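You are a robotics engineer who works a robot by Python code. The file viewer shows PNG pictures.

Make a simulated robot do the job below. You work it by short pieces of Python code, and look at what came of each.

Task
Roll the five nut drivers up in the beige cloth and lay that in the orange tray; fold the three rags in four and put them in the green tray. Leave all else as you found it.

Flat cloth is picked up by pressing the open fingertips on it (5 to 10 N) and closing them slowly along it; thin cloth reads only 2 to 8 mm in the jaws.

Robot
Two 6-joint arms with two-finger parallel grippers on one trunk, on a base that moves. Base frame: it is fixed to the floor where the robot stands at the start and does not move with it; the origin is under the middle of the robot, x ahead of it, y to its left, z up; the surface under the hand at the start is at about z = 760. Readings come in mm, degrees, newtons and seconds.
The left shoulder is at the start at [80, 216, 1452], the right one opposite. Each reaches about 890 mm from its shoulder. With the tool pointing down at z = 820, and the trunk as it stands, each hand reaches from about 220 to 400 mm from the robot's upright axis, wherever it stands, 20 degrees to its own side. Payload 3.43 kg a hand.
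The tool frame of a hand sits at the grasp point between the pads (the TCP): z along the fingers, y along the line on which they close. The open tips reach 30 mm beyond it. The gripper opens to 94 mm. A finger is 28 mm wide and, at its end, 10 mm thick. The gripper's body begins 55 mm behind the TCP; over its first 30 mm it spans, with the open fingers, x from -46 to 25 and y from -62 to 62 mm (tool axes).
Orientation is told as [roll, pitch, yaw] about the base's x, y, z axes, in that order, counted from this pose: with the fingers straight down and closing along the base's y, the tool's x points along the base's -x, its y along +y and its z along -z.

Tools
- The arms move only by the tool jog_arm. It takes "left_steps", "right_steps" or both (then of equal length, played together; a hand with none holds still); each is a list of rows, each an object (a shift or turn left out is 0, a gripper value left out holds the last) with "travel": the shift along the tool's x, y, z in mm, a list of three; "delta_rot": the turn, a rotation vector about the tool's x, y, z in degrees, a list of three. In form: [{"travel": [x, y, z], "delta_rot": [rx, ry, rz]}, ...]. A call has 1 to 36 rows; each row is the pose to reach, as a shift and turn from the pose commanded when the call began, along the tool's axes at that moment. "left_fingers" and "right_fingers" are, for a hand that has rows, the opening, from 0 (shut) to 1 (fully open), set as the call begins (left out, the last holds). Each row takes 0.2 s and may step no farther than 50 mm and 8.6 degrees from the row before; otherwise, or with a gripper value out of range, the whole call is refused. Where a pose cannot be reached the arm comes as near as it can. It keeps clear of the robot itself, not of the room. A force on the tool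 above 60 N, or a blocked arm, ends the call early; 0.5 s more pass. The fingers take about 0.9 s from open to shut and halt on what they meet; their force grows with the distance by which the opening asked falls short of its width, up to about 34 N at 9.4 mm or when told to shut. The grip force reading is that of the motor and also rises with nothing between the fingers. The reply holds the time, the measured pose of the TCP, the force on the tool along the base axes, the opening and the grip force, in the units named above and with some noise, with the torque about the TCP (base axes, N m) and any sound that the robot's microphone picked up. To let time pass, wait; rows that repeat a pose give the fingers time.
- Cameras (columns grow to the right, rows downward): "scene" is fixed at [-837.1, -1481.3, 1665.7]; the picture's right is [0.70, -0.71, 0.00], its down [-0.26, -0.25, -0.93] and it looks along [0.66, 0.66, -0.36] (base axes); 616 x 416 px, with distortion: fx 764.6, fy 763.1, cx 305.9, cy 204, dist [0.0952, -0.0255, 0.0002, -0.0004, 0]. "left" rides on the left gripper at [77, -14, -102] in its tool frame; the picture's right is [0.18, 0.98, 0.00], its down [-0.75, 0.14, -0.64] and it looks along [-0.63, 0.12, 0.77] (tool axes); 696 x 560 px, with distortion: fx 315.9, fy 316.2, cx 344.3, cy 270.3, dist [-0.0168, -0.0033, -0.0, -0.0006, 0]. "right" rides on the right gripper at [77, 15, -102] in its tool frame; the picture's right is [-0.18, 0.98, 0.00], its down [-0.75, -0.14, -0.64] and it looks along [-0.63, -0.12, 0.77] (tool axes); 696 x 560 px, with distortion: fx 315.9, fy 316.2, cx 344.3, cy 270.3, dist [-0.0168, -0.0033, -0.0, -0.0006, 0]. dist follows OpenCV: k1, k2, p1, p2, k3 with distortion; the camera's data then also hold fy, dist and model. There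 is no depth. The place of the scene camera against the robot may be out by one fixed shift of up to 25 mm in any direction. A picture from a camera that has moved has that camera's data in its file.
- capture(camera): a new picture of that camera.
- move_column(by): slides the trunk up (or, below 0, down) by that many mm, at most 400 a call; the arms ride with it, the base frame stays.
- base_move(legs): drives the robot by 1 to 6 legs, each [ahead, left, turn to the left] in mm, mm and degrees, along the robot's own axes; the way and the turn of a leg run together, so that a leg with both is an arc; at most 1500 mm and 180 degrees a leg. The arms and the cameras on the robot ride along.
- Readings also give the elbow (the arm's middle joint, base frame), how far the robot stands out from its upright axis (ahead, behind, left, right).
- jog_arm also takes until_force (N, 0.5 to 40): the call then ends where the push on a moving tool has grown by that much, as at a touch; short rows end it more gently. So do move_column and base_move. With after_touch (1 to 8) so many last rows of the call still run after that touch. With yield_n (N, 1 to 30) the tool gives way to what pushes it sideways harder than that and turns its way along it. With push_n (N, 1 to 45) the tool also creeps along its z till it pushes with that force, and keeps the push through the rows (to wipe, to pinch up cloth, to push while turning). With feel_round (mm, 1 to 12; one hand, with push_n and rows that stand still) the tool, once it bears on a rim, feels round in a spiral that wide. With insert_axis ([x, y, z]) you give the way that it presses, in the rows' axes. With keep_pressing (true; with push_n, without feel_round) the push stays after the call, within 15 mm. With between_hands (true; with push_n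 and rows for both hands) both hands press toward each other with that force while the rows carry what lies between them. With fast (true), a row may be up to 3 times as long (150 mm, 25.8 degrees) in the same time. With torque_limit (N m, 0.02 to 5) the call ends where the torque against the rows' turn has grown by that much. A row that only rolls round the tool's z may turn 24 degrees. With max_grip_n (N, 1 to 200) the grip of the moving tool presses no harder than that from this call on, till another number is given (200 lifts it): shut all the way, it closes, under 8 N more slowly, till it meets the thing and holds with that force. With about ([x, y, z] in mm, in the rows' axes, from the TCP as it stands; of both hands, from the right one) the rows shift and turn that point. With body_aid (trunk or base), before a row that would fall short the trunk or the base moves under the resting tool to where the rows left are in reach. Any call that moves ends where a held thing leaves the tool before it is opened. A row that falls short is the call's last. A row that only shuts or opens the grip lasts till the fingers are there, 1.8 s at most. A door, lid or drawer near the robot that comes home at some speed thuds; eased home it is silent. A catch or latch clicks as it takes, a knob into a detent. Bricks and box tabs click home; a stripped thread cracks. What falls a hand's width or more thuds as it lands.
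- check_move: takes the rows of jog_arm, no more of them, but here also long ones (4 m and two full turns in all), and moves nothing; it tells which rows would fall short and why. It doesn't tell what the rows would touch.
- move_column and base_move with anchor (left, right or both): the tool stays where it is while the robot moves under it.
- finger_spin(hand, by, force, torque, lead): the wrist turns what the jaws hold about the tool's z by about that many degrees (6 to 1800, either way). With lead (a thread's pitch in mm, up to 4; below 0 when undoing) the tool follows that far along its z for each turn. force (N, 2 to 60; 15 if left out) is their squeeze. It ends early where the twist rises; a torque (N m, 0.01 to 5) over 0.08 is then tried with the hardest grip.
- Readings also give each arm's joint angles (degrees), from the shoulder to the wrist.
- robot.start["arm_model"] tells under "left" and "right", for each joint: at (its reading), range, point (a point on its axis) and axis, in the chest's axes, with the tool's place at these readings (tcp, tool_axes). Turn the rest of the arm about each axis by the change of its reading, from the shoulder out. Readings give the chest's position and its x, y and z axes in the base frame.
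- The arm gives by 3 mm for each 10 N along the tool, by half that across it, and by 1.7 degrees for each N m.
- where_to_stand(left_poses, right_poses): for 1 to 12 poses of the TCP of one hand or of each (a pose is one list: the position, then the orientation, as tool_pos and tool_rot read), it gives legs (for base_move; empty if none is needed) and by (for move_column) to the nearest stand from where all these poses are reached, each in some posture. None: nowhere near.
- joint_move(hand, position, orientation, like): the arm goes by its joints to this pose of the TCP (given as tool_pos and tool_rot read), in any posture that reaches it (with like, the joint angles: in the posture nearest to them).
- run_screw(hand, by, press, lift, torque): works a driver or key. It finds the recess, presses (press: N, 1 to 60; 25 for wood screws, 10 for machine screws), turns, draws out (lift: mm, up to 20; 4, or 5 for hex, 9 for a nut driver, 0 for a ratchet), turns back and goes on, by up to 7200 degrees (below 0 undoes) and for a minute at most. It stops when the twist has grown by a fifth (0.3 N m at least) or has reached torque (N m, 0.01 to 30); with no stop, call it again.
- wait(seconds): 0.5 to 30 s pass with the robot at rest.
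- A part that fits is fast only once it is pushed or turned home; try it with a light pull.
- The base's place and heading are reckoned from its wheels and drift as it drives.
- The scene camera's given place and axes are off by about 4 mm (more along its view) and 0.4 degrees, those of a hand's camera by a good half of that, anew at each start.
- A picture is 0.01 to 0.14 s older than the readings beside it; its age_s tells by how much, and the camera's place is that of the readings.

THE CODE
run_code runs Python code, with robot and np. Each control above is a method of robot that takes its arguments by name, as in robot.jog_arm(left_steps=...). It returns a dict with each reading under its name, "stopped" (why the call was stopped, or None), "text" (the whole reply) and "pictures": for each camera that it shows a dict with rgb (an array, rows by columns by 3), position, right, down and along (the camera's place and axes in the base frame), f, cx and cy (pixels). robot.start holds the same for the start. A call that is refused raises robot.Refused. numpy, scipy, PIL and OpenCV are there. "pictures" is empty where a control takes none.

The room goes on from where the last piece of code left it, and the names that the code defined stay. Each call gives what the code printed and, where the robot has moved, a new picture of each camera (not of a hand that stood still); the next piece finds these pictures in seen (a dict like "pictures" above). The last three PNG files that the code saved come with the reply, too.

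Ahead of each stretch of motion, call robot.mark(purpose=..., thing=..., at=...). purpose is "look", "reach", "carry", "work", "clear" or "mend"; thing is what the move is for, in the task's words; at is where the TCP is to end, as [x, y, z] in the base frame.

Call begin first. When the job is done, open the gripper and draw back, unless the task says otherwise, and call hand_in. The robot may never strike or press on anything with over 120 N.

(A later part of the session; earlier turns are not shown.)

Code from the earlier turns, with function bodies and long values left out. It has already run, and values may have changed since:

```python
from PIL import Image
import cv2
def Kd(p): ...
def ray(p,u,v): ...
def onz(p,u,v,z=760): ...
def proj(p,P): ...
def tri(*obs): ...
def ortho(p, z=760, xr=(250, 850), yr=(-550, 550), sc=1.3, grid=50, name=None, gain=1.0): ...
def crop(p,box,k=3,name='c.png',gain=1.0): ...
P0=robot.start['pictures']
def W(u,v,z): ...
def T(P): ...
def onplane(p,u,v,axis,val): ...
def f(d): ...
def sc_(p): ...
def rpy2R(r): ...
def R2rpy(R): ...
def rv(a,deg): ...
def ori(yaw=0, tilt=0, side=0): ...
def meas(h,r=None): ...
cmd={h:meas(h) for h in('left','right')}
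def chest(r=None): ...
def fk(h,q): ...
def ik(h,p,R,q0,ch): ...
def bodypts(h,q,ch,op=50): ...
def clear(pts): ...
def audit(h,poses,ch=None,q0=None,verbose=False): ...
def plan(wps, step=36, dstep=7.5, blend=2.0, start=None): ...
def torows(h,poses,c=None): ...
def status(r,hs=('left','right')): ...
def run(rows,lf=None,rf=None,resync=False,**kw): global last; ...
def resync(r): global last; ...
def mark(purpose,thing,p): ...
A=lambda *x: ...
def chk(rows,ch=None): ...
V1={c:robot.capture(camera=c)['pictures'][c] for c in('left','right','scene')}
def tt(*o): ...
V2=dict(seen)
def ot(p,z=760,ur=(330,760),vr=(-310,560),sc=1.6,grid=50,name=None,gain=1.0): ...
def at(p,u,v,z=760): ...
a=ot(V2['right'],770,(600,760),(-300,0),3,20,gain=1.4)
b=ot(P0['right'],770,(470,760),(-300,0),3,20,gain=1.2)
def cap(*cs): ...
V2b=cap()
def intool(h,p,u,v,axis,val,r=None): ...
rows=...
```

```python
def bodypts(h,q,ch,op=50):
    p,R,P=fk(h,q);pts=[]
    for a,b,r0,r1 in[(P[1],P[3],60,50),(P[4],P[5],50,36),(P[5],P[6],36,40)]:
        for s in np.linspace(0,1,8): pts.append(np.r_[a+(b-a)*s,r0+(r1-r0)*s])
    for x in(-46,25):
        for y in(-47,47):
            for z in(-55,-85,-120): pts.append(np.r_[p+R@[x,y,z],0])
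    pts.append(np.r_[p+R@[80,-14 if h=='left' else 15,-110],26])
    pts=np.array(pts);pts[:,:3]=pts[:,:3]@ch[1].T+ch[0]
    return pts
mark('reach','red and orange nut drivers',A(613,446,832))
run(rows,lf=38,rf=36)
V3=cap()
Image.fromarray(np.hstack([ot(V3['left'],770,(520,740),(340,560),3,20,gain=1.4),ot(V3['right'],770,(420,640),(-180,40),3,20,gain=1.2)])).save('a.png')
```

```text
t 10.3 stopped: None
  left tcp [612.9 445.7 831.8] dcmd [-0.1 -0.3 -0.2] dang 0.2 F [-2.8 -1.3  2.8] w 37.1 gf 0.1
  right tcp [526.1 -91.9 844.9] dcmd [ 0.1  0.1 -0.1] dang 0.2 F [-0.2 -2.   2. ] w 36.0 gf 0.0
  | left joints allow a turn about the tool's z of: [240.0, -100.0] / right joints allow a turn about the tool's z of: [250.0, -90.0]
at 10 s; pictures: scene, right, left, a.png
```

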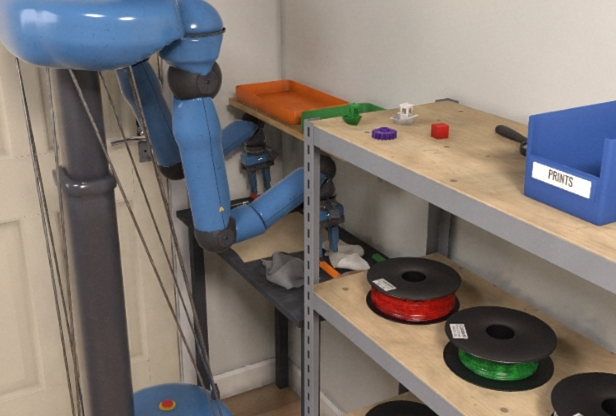

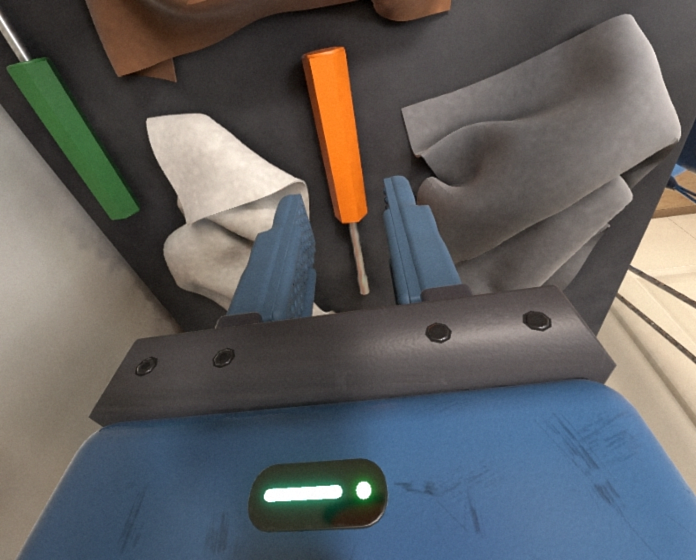

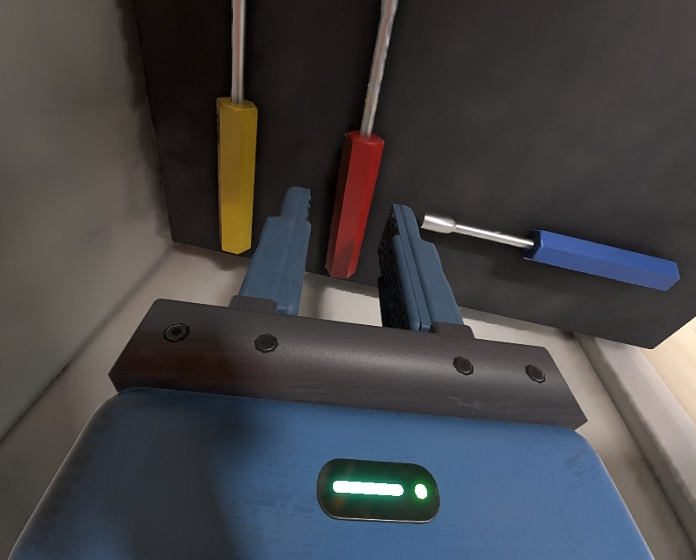

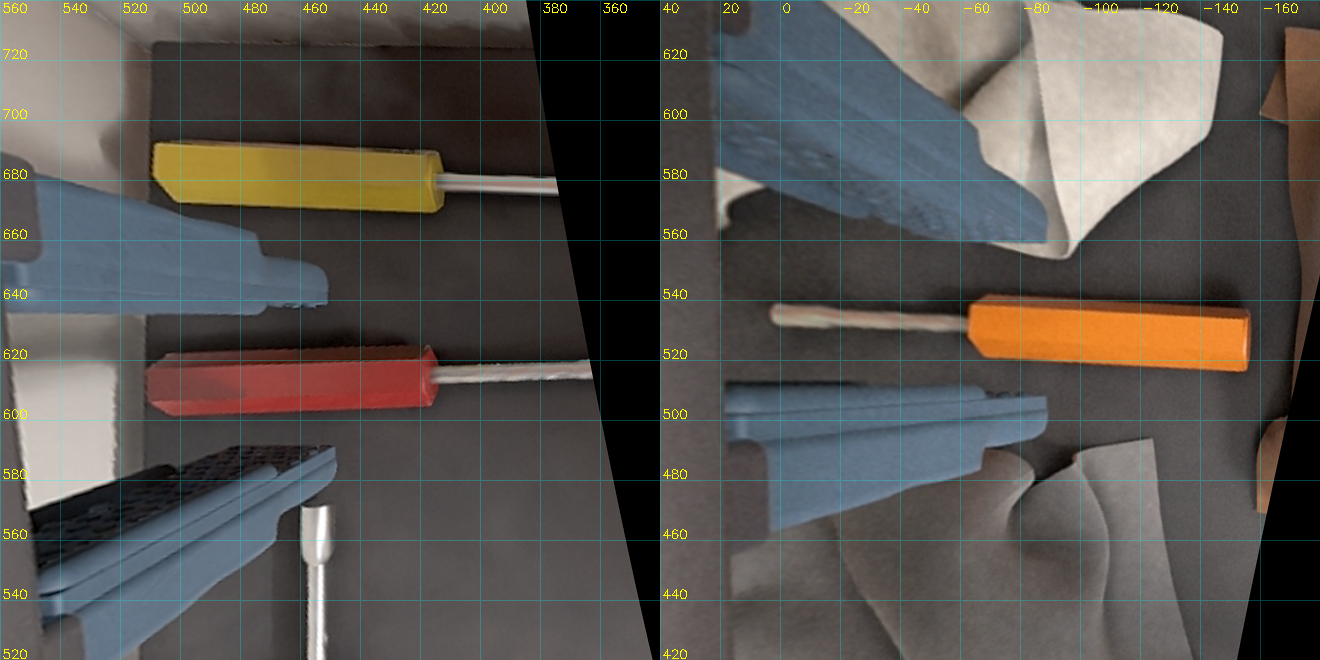

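```python
def hold(hs,n=1): return {h:[cmd[h]]*n for h in hs}
rows=plan({'left':[(A(613.5,447,812),ori(92,2)),(A(613.5,447,792),ori(92,0),.5)],'right':[(A(527.5,-140,815),ori(86.5,1)),(A(527.3,-143,792),ori(86.5,0),.5)]},blend=1.5);chk(rows)
mark('reach','red and orange nut drivers',A(613.5,447,792))
r=run(rows)
r=run(hold(('left','right')),lf=0,rf=0)
```

```text
left rows 5 ikerr 0.0 limit margin(deg,joint,row) (np.float64(13.9), 5, 0) maxdq 3 {'shelf': 33, 'trays': 55, 'lwall': 48, 'brL': 31} qend [ 18.4  16.7   0.   82.   -0.  -98.7  73.8]
right rows 5 ikerr 0.0 limit margin(deg,joint,row) (np.float64(6.3), 5, 0) maxdq 4 {'shelf': 20, 'trays': 42, 'rack': 45, 'brR': 27} qend [   2.3   -0.3    0.   103.8    0.  -103.4  -89. ]
t 11.7 stopped: None
  left tcp [613.9 446.9 792.1] dcmd [ 0.4 -0.1  0.1] dang 0.2 F [-1.  -0.9  3.4] w 37.1 gf 0.0
  right tcp [ 527.1 -142.7  791.5] dcmd [-0.2  0.3 -0.5] dang 0.4 F [-0.5 -1.4  0.1] w 36.0 gf 0.1
  | left joints allow a turn about the tool's z of: [240.0, -90.0] / right joints allow a turn about the tool's z of: [260.0, -80.0]
t 12.7 stopped: None
  left tcp [613.4 447.4 791.9] dcmd [-0.1  0.4 -0.1] dang 0.2 F [-0.5 -0.8  3.4] w 19.7 gf 34.1
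  right tcp [ 527.3 -142.9  791.7] dcmd [ 0.   0.1 -0.3] dang 0.3 F [-0.3 -1.7  0.2] w 19.7 gf 34.1
  | left joints allow a turn about the tool's z of: [240.0, -90.0] / right joints allow a turn about the tool's z of: [260.0, -80.0]
at 13 s; pictures: scene, right, left
```

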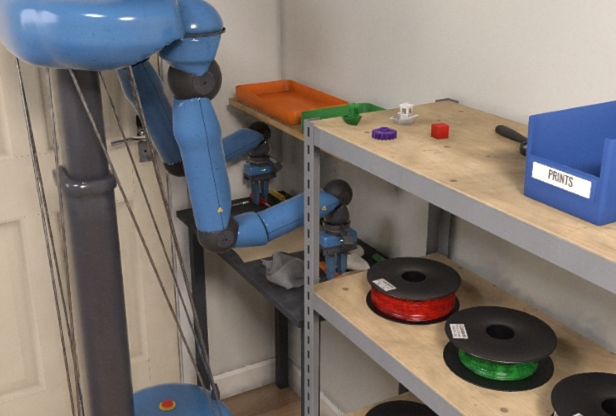

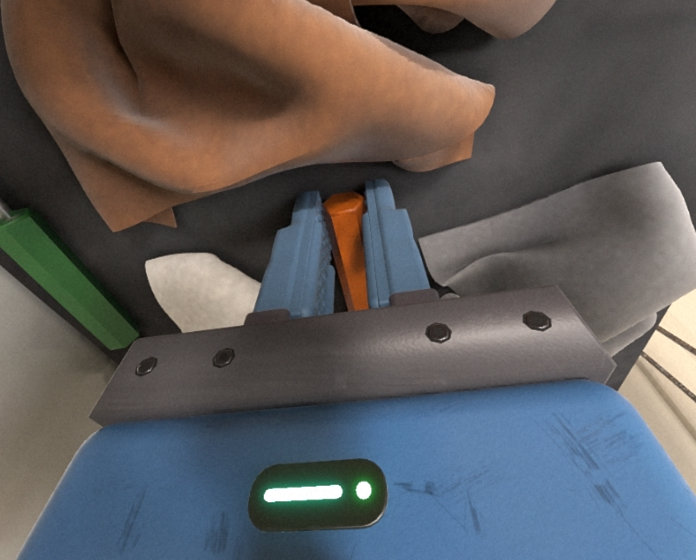

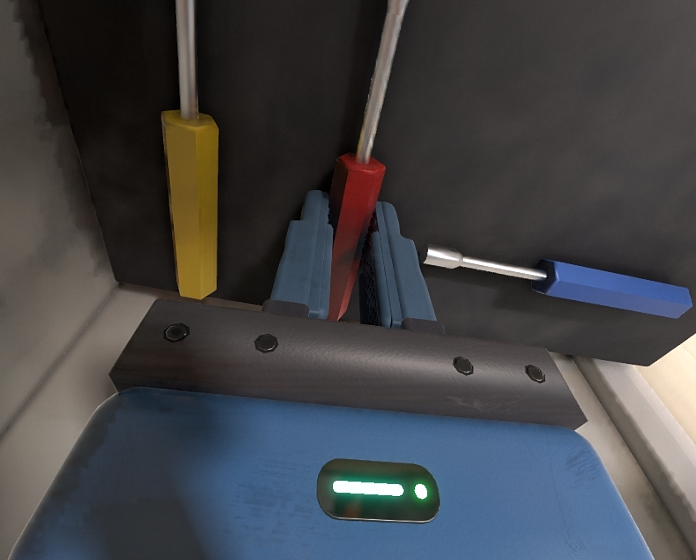

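```python
UC,VC=520.5,198
rows=plan({'left':[(A(610,445,825),ori(92,2)),(A(548,275,828),ori(89,2)),(A(539,232,815),ori(88.5,0)),(A(539,232,794),ori(88.5,0),.45)],
           'right':[(A(525,-140,840),ori(87,5)),(A(522,-40,843),ori(88,5)),(A(520,-15,843),ori(88.5,5)),(A(519,-5,840),ori(88.5,5))]},blend=1.6);chk(rows)
mark('carry','red nut driver onto the beige cloth',A(539,232,794))
r=run(rows)
```

```text
left rows 11 ikerr 0.0 limit margin(deg,joint,row) (np.float64(7.6), 5, 7) maxdq 5 {'shelf': 33, 'trays': 54, 'lwall': 49, 'brL': 17} qend [ -10.9    2.3    0.   101.2    0.  -103.4   99.7]
right rows 11 ikerr 0.0 limit margin(deg,joint,row) (np.float64(7.2), 5, 7) maxdq 6 {'shelf': 18, 'trays': 41, 'rack': 46, 'brR': 23} qend [ -20.9    0.4    0.   111.5   -1.8 -107.3  -68.5]
t 15.3 stopped: None
  left tcp [539.1 231.6 794.4] dcmd [ 0.1 -0.4  0.4] dang 0.1 F [-2.1  1.9  2.8] w 19.7 gf 33.3
  right tcp [518.5  -4.9 839.5] dcmd [-0.5  0.1 -0.5] dang 0.2 F [-0.5 -1.9  0.2] w 19.7 gf 33.9
  | left joints allow a turn about the tool's z of: [270.0, -70.0] / right joints allow a turn about the tool's z of: [240.0, -100.0]
at 15 s; pictures: scene, right, left
```

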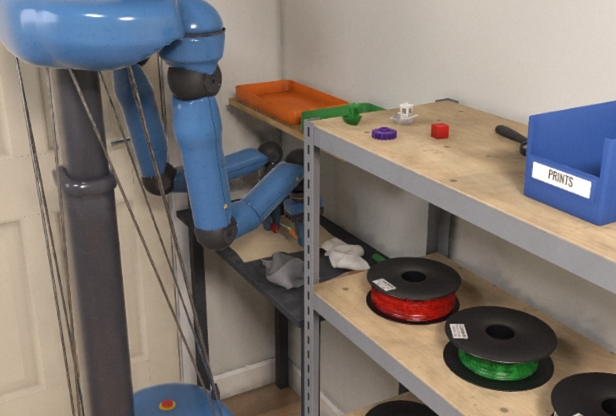

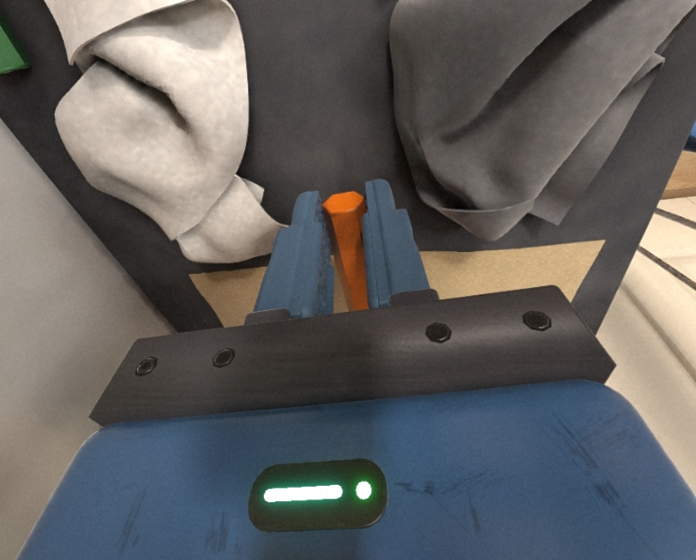

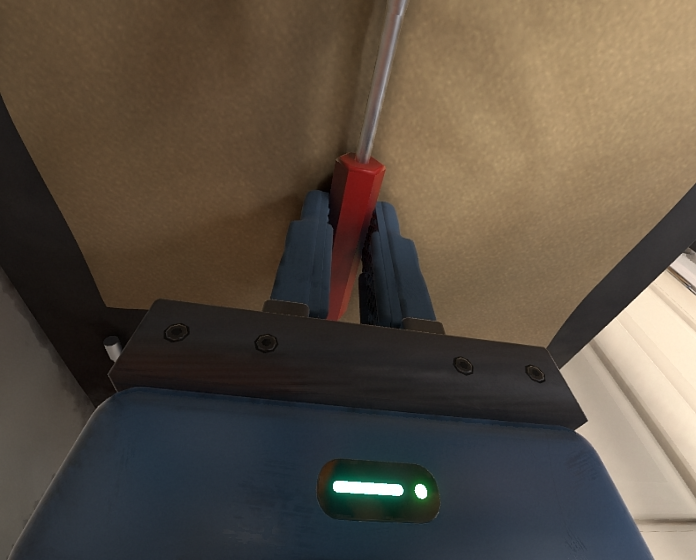

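```python
mark('clear','red nut driver',A(539,232,822))
r=run(hold(('left',)),lf=35)
rows=plan({'left':[(A(539,234,824),ori(88.5,1)),(A(610,380,826),ori(88,4)),(A(679,445,820),ori(87.8,4)),(A(680,445,794),ori(87.8,1),.5)],
           'right':[(A(519,-5,840),ori(88.5,5)),(A(518,70,838),ori(88.5,3)),(A(518.2,115,818),ori(88.5,0)),(A(518.2,115,794),ori(88.5,0),.45)]},blend=1.6);chk(rows)
mark('carry','orange nut driver onto the beige cloth; left hand to the yellow one',A(518.2,115,794))
r=run(rows)
```

```text
t 16.1 stopped: None
  left tcp [539.3 231.7 794.1] dcmd [ 0.3 -0.3  0.1] dang 0.0 F [-2.2  1.7  3.3] w 34.5 gf 0.1
  | left joints allow a turn about the tool's z of: [270.0, -70.0]
left rows 12 ikerr 0.0 limit margin(deg,joint,row) (np.float64(8.0), 5, 1) maxdq 7 {'shelf': 35, 'trays': 56, 'lwall': 50, 'bwall': 12, 'brL': 18, 'brL2': 25} qend [ 16.1  27.4   0.   66.    0.3 -92.4  72. ]
right rows 12 ikerr 0.0 limit margin(deg,joint,row) (np.float64(7.0), 5, 5) maxdq 3 {'shelf': 21, 'trays': 44} qend [ -35.5   10.3    0.    91.2   -0.  -101.5  -53.2]
t 18.9 stopped: None
  left tcp [680.4 445.  793.7] dcmd [ 0.4 -0.  -0.3] dang 0.3 F [-1.1  0.5  3.7] w 34.5 gf 0.0
  right tcp [518.3 115.2 793.9] dcmd [ 0.1  0.2 -0.1] dang 0.3 F [ 0.  -0.5  0.3] w 19.7 gf 33.8
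  | left joints allow a turn about the tool's z of: [240.0, -100.0] / right joints allow a turn about the tool's z of: [220.0, -110.0]
at 19 s; pictures: scene, right, left
```

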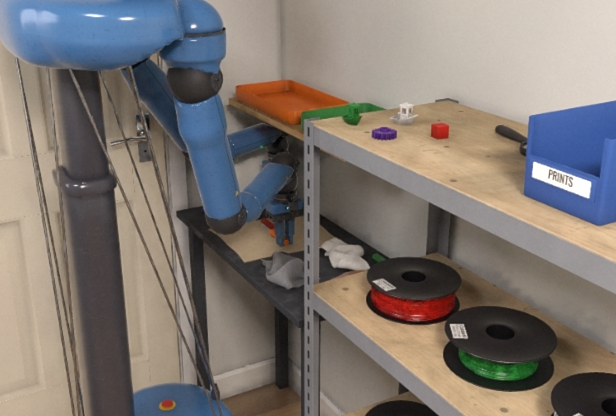

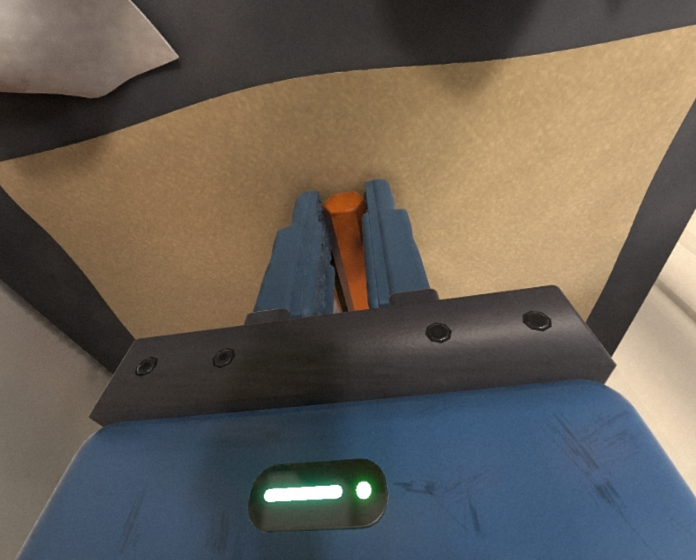

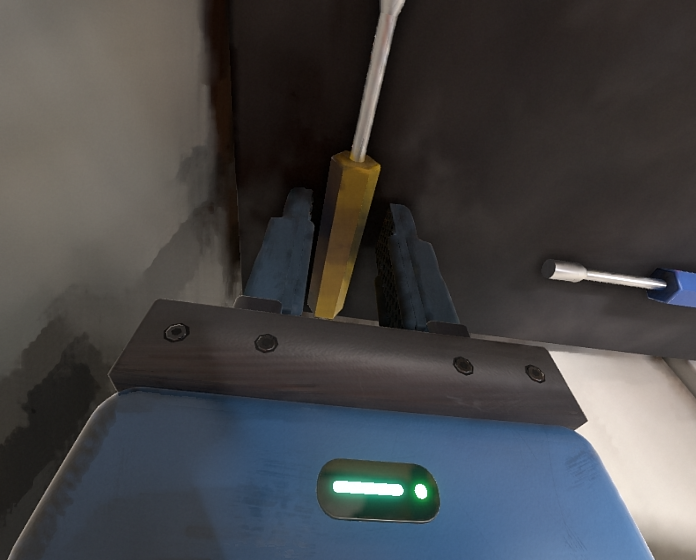

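```python
print(at(V3['right'],123,213,770),at(V3['right'],28,68,770),at(V3['right'],0,25,770))
mark('reach','yellow nut driver; let go of the orange one',cmd['left'][0])
r=run(hold(('left','right')),lf=0,rf=35)
rows=plan({'right':[(A(518,113,835),ori(88.5,4)),(A(570,30,848),ori(88,10)),(A(670,-90,846),ori(87,10)),(A(678,-104,825),ori(86.5,6))]},blend=1.6);chk(rows)
mark('reach','green nut driver',A(678,-104,825))
r=run(rows)
V4=cap('right')
ot(V4['right'],770,(600,740),(-220,-20),4,20,'a.png',1.4);
```

```text
[682.2 -97.8 770. ] [ 675.8 -183.2  770. ] [ 674.9 -201.8  770. ]
t 19.9 stopped: None
  left tcp [679.3 444.8 793.8] dcmd [-0.7 -0.2 -0.2] dang 0.2 F [-0.5  0.3  2.9] w 19.7 gf 34.3
  right tcp [518.4 115.3 793.7] dcmd [ 0.2  0.3 -0.3] dang 0.3 F [ 0.2 -0.5  1.6] w 34.5 gf 0.1
  | left joints allow a turn about the tool's z of: [240.0, -100.0] / right joints allow a turn about the tool's z of: [220.0, -110.0]
right rows 11 ikerr 0.0 limit margin(deg,joint,row) (np.float64(10.0), 5, 2) maxdq 6 {'shelf': 16, 'trays': 37, 'bwall': 18, 'brR': 24, 'brR2': 27} qend [ -3.   20.8   0.   81.6  -0.3 -96.5 -83.7]
t 22.6 stopped: None
  right tcp [ 678.1 -104.   825.2] dcmd [ 0.1 -0.   0.2] dang 0.2 F [-0.7 -1.2  1. ] w 34.5 gf 0.0
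  | right joints allow a turn about the tool's z of: [250.0, -80.0]
at 23 s; pictures: scene, right, left, a.png
```

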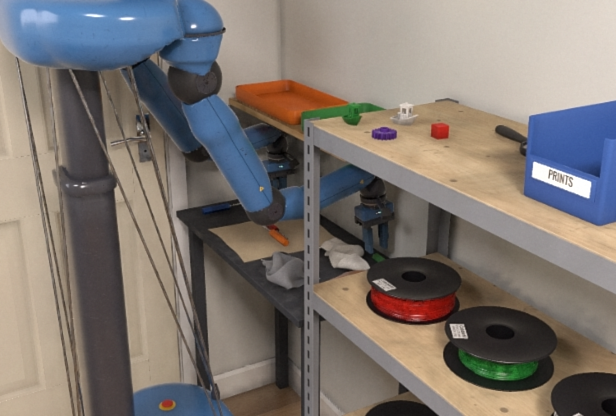

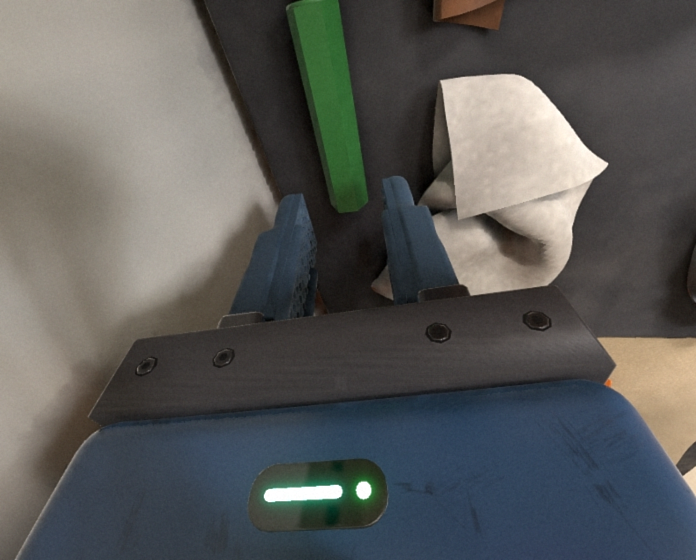

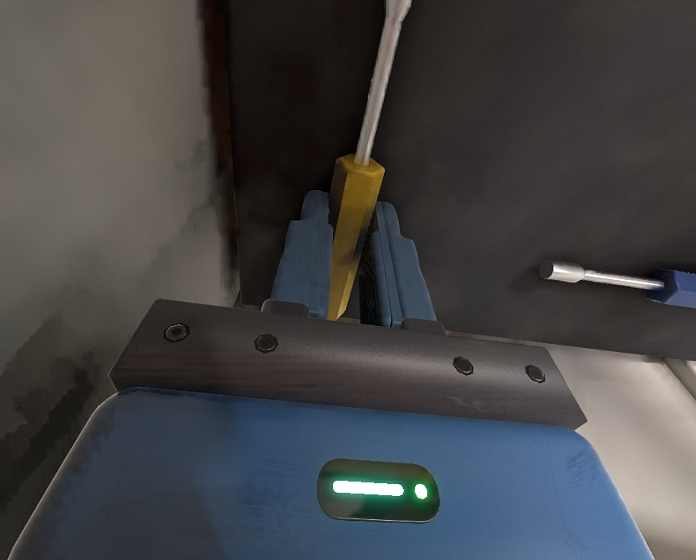

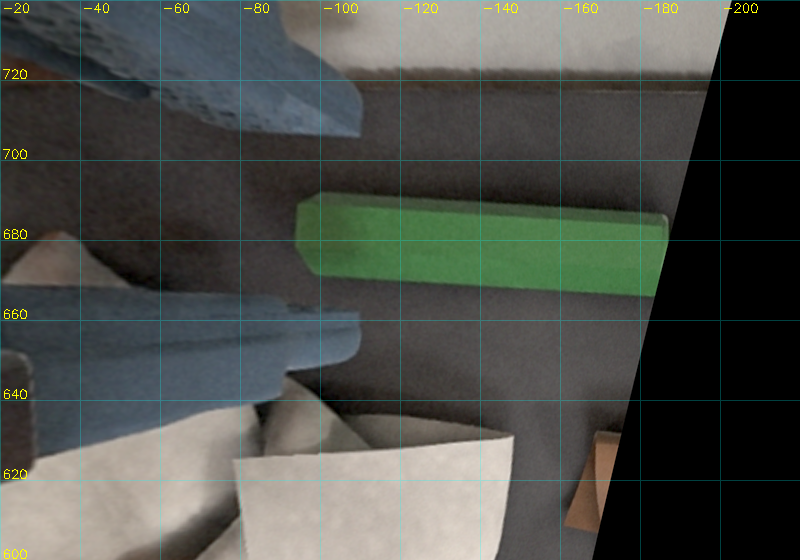

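```python
rows=plan({'right':[(A(680.5,-108,810),ori(86.3,2)),(A(681,-108,792),ori(86.3,1),.5)]},blend=1.3);chk(rows)
r=run(rows);r=run(hold(('right',)),rf=0)
rows=plan({'right':[(A(676,-108,838),ori(86.5,8)),(A(630,-40,848),ori(87,10)),(A(520,200,840),ori(88.5,4)),(A(504.6,280.5,822),ori(88.5,1)),(A(504.6,280.5,794),ori(88.5,1),.45)]},blend=1.6);chk(rows)
print(robot.check_move(right_steps=torows('right',rows['right']))['text'])
```

```text
right rows 3 ikerr 0.0 limit margin(deg,joint,row) (np.float64(18.6), 5, 0) maxdq 6 {'shelf': 45, 'bwall': 10, 'brR': 34, 'brR2': 14} qend [ -2.5  24.3   0.   70.6  -0.  -93.9 -84.1]
t 23.6 stopped: None
  right tcp [ 680.9 -107.8  791.8] dcmd [-0.1  0.2 -0.2] dang 0.2 F [ 0.8 -1.1  0.3] w 34.5 gf 0.0
  | right joints allow a turn about the tool's z of: [250.0, -80.0]
t 24.3 stopped: None
  right tcp [ 681.1 -107.8  791.3] dcmd [ 0.1  0.2 -0.7] dang 0.2 F [-0.3 -1.5  0.5] w 19.7 gf 34.4
  | right joints allow a turn about the tool's z of: [250.0, -80.0]
right rows 17 ikerr 0.0 limit margin(deg,joint,row) (np.float64(11.1), 5, 10) maxdq 9 {'shelf': 16, 'trays': 37, 'bwall': 13, 'brR': 25, 'brR2': 19} qend [-51.7  28.    0.   65.   -0.8 -92.4 -37.1]
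every row is in reach
at 24 s; pictures: scene, right
```

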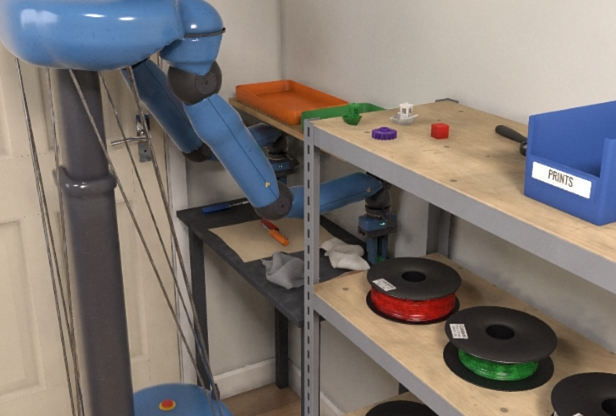

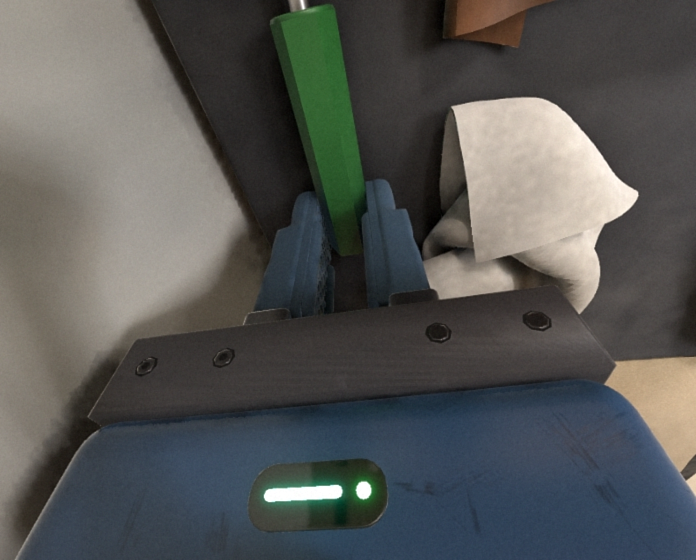

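```python
rows=plan({'right':[(A(676,-108,838),ori(86.5,8)),(A(630,-40,848),ori(87,10)),(A(520,200,840),ori(88.5,4)),(A(504.6,280.5,822),ori(88.5,1))]},blend=1.6)
mark('carry','green nut driver onto the beige cloth',A(504.6,280.5,794))
r=run(rows)
V5=cap('right')
ot(V5['right'],771,(440,600),(140,340),5,20,'a.png',1.2);
```

```text
t 27.9 stopped: None
  right tcp [504.4 280.6 822. ] dcmd [-0.2  0.1  0. ] dang 0.2 F [-0.6 -1.4 -0.5] w 19.7 gf 33.5
  | right joints allow a turn about the tool's z of: [130.0, -130.0]
at 28 s; pictures: scene, right, a.png
```

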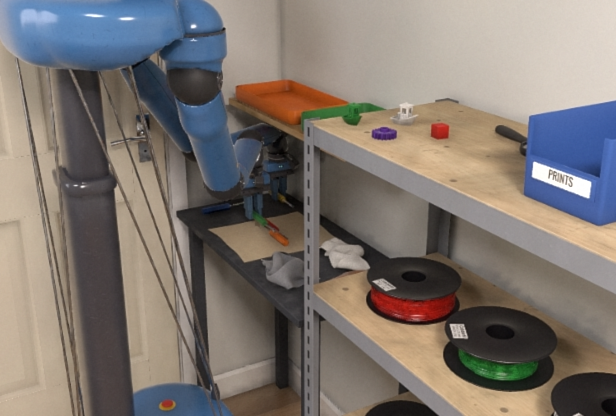

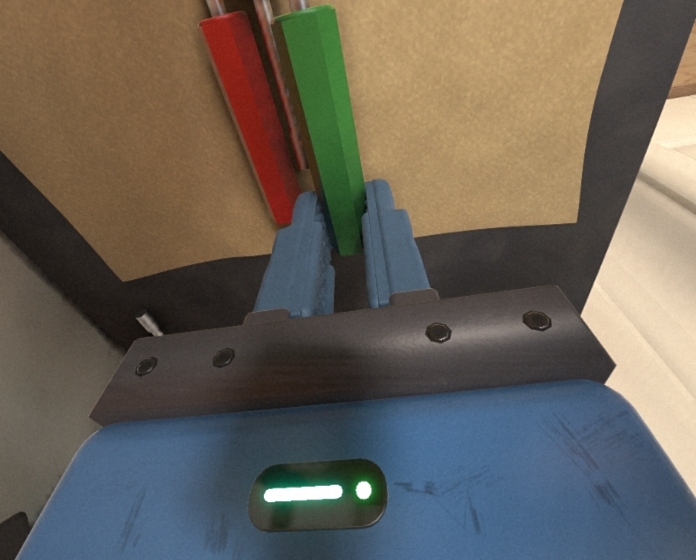

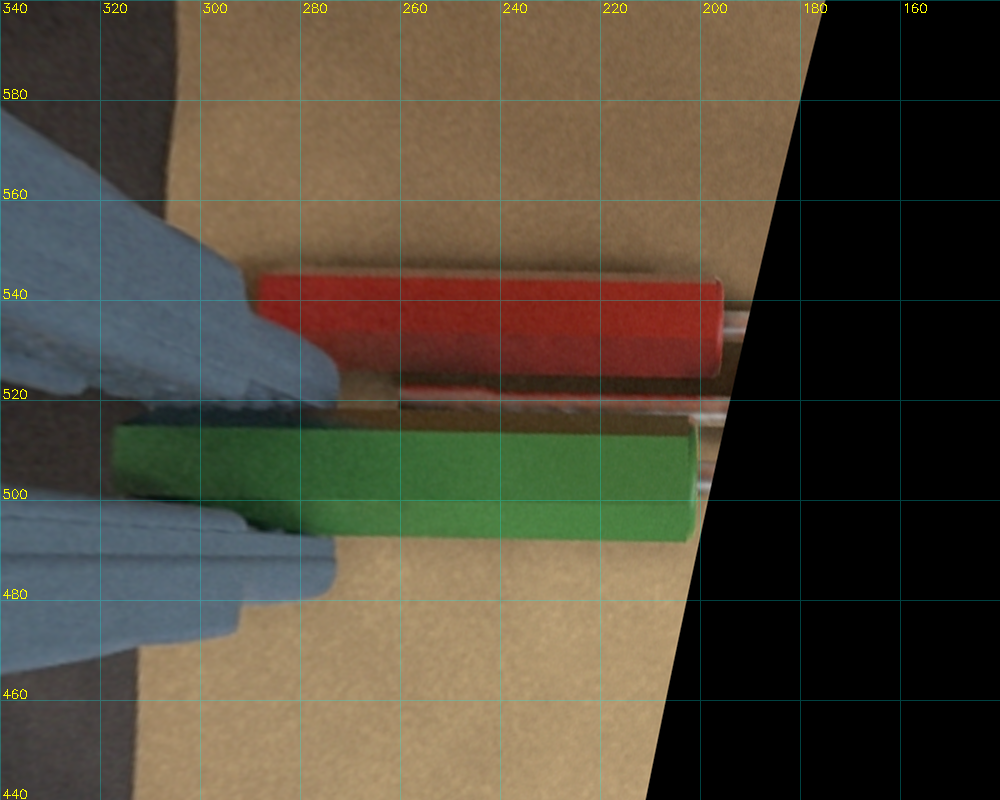

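```python
rows=plan({'right':[(A(502.5,278.5,806),ori(88.5,1),.6),(A(502.5,278.5,794),ori(88.5,1),.4)]},blend=1.2)
r=run(rows)
mark('clear','green nut driver',A(480,20,860))
r=run(hold(('right',)),rf=26.5)
rows=plan({'right':[(A(502,278.5,826),ori(88.5,2),.7),(A(490,150,850),ori(88.5,10)),(A(490,10,860),ori(88.5,14)),(A(490,0,860),ori(88.5,14))],
           'left':[(A(679.5,445,800),ori(87.8,1)),(A(672,443,826),ori(87.8,4)),(A(585,340,832),ori(88.5,3)),(A(519,229,828),ori(88.5,1))]},blend=1.6);chk(rows)
print(robot.check_move(right_steps=torows('right',rows['right']),left_steps=torows('left',rows['left']))['text'])
mark('carry','yellow nut driver onto the pile',A(519,229,810))
r=run(rows)
V6=cap()
Image.fromarray(np.hstack([ot(V6['left'],771,(440,600),(130,330),4,20,gain=1.2),ot(V6['right'],771,(440,600),(40,240),4,20,gain=1.2)])).save('a.png')
```

```text
t 28.9 stopped: None
  right tcp [502.4 278.6 793.6] dcmd [-0.1  0.1 -0.4] dang 0.2 F [ 0.5 -0.7  0.2] w 19.7 gf 34.1
  | right joints allow a turn about the tool's z of: [210.0, -130.0]
t 29.7 stopped: None
  right tcp [502.4 278.5 794.1] dcmd [-0.1  0.   0.1] dang 0.2 F [ 0.4  0.2 -0.4] w 26.7 gf 0.1
  | right joints allow a turn about the tool's z of: [210.0, -130.0]
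right rows 15 ikerr 0.0 limit margin(deg,joint,row) (np.float64(10.2), 5, 6) maxdq 9 {'shelf': 31, 'trays': 56} qend [ -25.9   -7.3    0.   122.4   -6.2 -102.4  -64.8]
left rows 15 ikerr 0.0 limit margin(deg,joint,row) (np.float64(6.0), 5, 14) maxdq 6 {'shelf': 29, 'trays': 50, 'lwall': 50, 'bwall': 12, 'brL': 14, 'brL2': 25} qend [ -12.2   -0.3    0.   110.3   -0.2 -109.   100.9]
every row is in reach
t 33.1 stopped: None
  right tcp [489.7   0.3 859.7] dcmd [-0.3  0.3 -0.3] dang 0.3 F [ 0.  -0.5  0.7] w 26.7 gf 0.1
  left tcp [518.3 228.7 827.8] dcmd [-0.7 -0.3 -0.2] dang 0.2 F [-0.5  1.9  1.3] w 19.7 gf 34.1
  | left joints allow a turn about the tool's z of: [270.0, -70.0] / right joints allow a turn about the tool's z of: [230.0, -100.0]
at 33 s; pictures: scene, right, left, a.png
```

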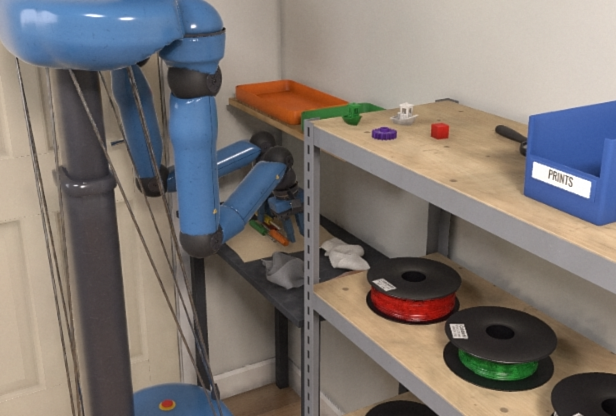

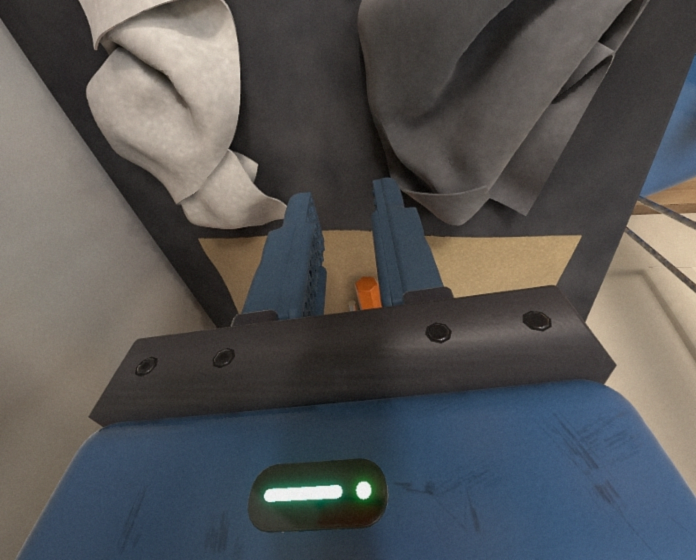

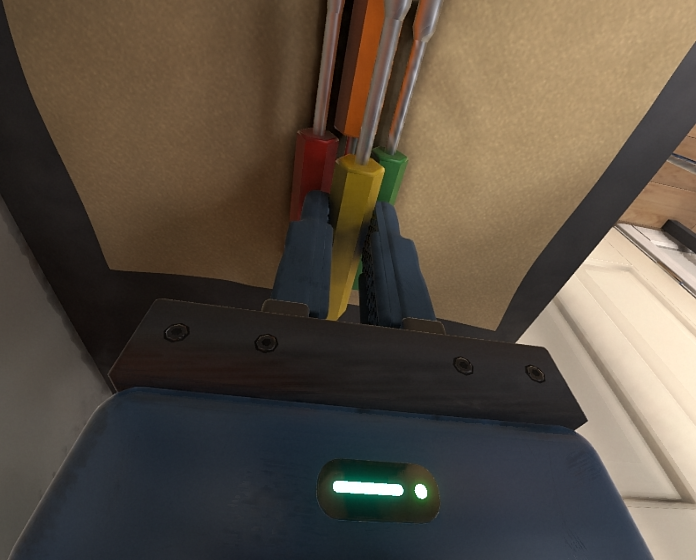

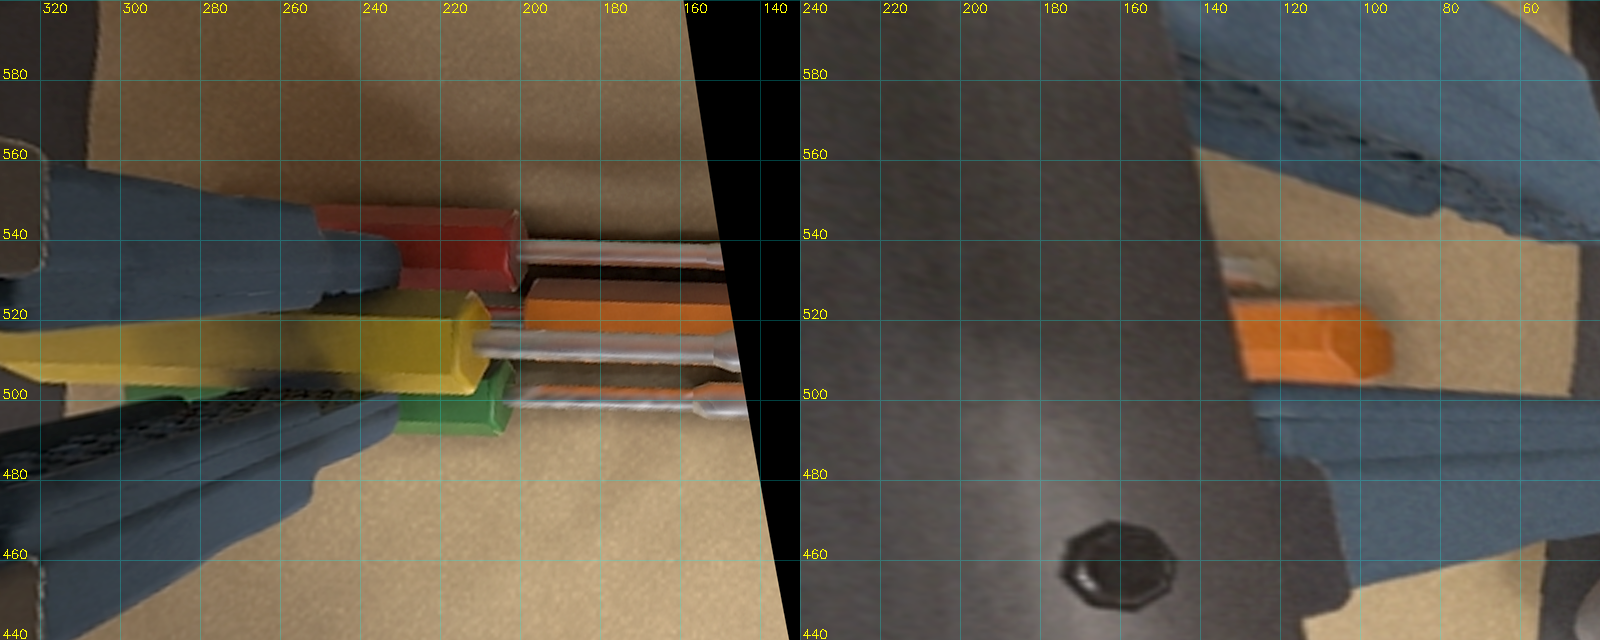

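```python
rows=plan({'left':[(A(520,232,812),ori(88.5,1),.4)]},blend=1.0)
r=run(rows)
mark('clear','yellow nut driver',A(520,232,835))
r=run(hold(('left',)),lf=33)
print('blue',at(V3['left'],538,246,770),at(V3['left'],672,274,770),at(V3['left'],424,220,770))
rows=plan({'left':[(A(519,233,836),ori(88.5,3),.8),(A(470,350,845),ori(45,8)),(A(428,452,825),ori(0,5))]},blend=1.6,dstep=8.2);chk(rows)
mark('reach','blue nut driver',A(426,454,792))
r=run(rows)
V7=cap('left')
ot(V7['left'],770,(380,600),(380,530),4,20,'a.png',1.3);
```

```text
t 34.1 stopped: None
  left tcp [519.6 231.9 811.8] dcmd [-0.4 -0.1 -0.2] dang 0.1 F [-1.   1.4  1.7] w 19.7 gf 34.3
  | left joints allow a turn about the tool's z of: [270.0, -70.0]
t 34.9 stopped: None
  left tcp [519.8 231.8 812. ] dcmd [-0.2 -0.2  0. ] dang 0.2 F [-0.8  1.8  2. ] w 32.5 gf 0.0
  | left joints allow a turn about the tool's z of: [270.0, -70.0]
blue [499.9 454.5 770. ] [412.4 452.6 770. ] [570.5 454.3 770. ]
left rows 14 ikerr 0.0 limit margin(deg,joint,row) (np.float64(6.9), 5, 1) maxdq 12 {'shelf': 24, 'trays': 48, 'lwall': 44, 'handle': 36} qend [  32.7  -11.5    0.   120.7    2.8 -105.   -31.7]
t 38.2 stopped: None
  left tcp [427.5 451.8 825.2] dcmd [-0.5 -0.2  0.2] dang 0.2 F [ 1.4 -1.   2.3] w 32.5 gf 0.1
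  | left joints allow a turn about the tool's z of: [140.0, -200.0]
at 38 s; pictures: scene, left, a.png
```

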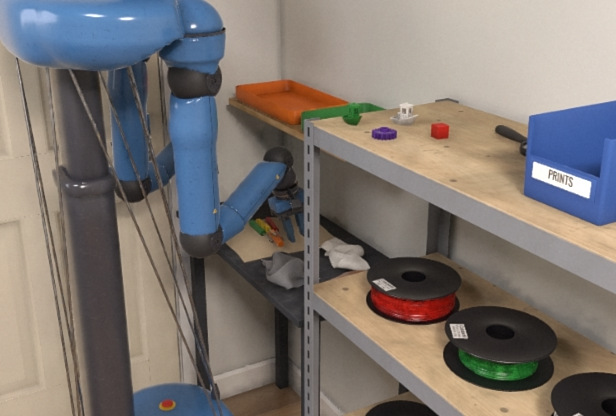

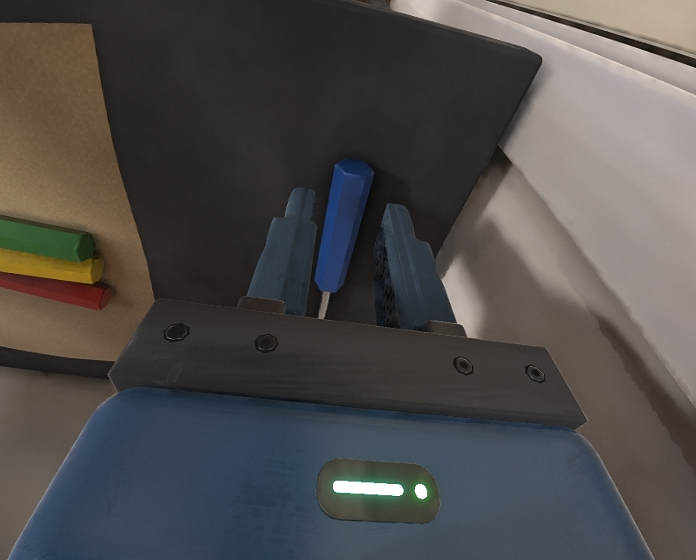

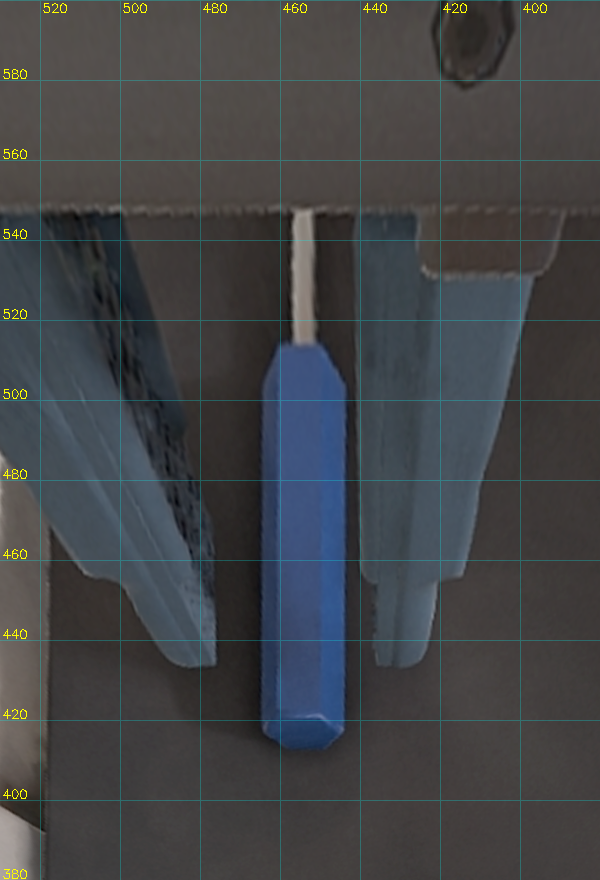

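```python
rows=plan({'left':[(A(424,454,812),ori(0,1)),(A(423.5,454,794.5),ori(0,0),.5)]},blend=1.3)
r=run(rows);r=run(hold(('left',)),lf=0)
rows=plan({'left':[(A(426,450,826),ori(2,2)),(A(470,290,842),ori(45,4)),(A(528,125,842),ori(86,3)),(A(534,116,830),ori(88.7,1))],
           'right':[(A(495,-10,862),ori(86,14)),(A(520,-80,862),ori(65,16)),(A(540,-100,860),ori(45,16)),(A(542,-100,860),ori(42,16))]},blend=1.6,dstep=8.2);chk(rows)
print(robot.check_move(right_steps=torows('right',rows['right']),left_steps=torows('left',rows['left']))['text'])
mark('carry','blue nut driver onto the pile',A(534,116,812))
r=run(rows)
V8=cap()
ot(V8['left'],775,(440,600),(30,230),4,20,'a.png',gain=1.2);
```

```text
t 39.2 stopped: None
  left tcp [423.1 453.7 795. ] dcmd [-0.4 -0.3  0.5] dang 0.1 F [-0.5 -0.1  3.5] w 32.5 gf 0.1
  | left joints allow a turn about the tool's z of: [140.0, -200.0]
t 39.9 stopped: None
  left tcp [423.2 453.7 794.5] dcmd [-0.3 -0.3  0. ] dang 0.1 F [-0.9 -0.5  3.1] w 19.7 gf 34.1
  | left joints allow a turn about the tool's z of: [140.0, -200.0]
left rows 14 ikerr 0.0 limit margin(deg,joint,row) (np.float64(5.6), 5, 10) maxdq 14 {'shelf': 19, 'trays': 40, 'lwall': 43, 'handle': 41} qend [ -27.7    8.     0.   100.7   -0.5 -107.8  116.5]
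right rows 14 ikerr 0.0 limit margin(deg,joint,row) (np.float64(12.6), 5, 0) maxdq 3 {'shelf': 13, 'trays': 38, 'brR': 42} qend [ -5.3  -4.7   0.  119.4  -1.4 -98.8 -37.3]
every row is in reach
t 43.2 stopped: None
  left tcp [533.8 115.8 830.4] dcmd [-0.2 -0.2  0.4] dang 0.4 F [0.3 1.1 2.6] w 19.7 gf 34.1
  right tcp [ 542.  -100.1  859.9] dcmd [-0.  -0.1 -0.1] dang 0.3 F [-0.4 -1.1 -0.5] w 26.7 gf 0.0
  | left joints allow a turn about the tool's z of: [280.0, -50.0] / right joints allow a turn about the tool's z of: [210.0, -130.0]
at 43 s; pictures: scene, right, left, a.png
```

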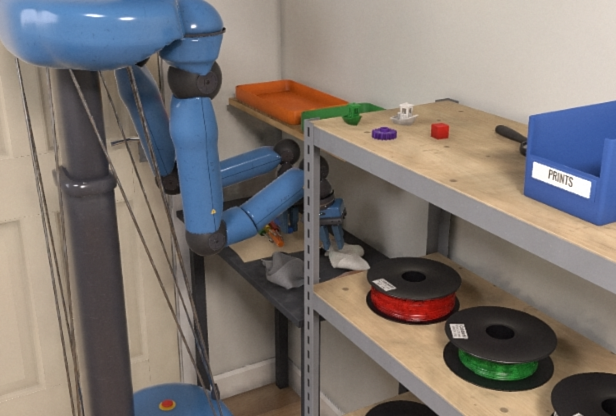

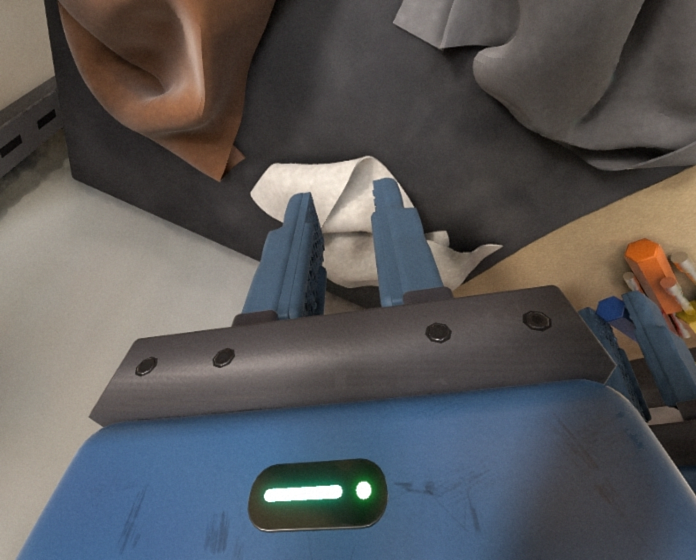

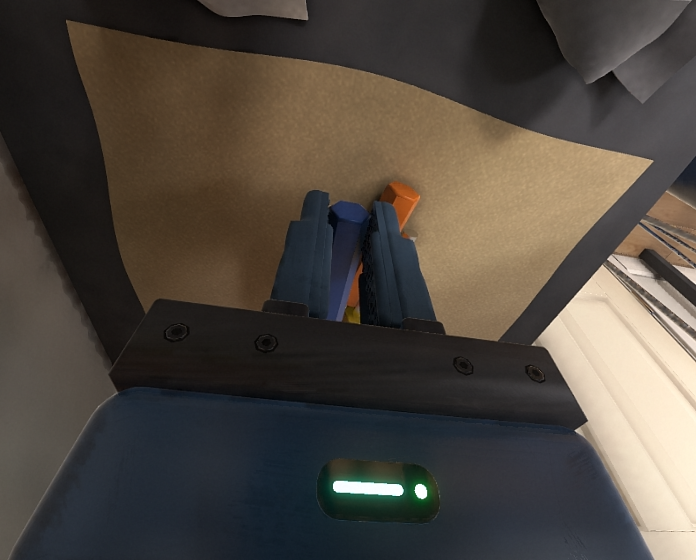

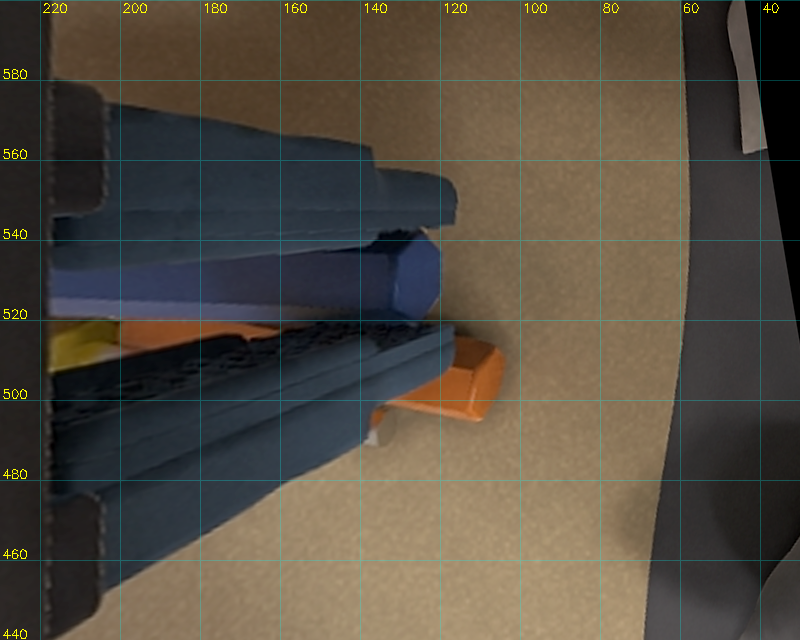

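```python
crop(V8['right'],(580,200,696,380),6,'a.png',1.2);crop(V7['left'],(0,180,170,350),6,'b.png',1.3)
ot(V7['left'],772,(440,600),(200,360),5,20,'c.png',gain=1.2);
print('orange butt',tt((V8['right'],642,250),(V8['left'],402,193)))
```

```text
orange butt (array([500.2, 116.5, 761.3]), [1.8, 1.8])
at 43 s; pictures: a.png, b.png, c.png
```

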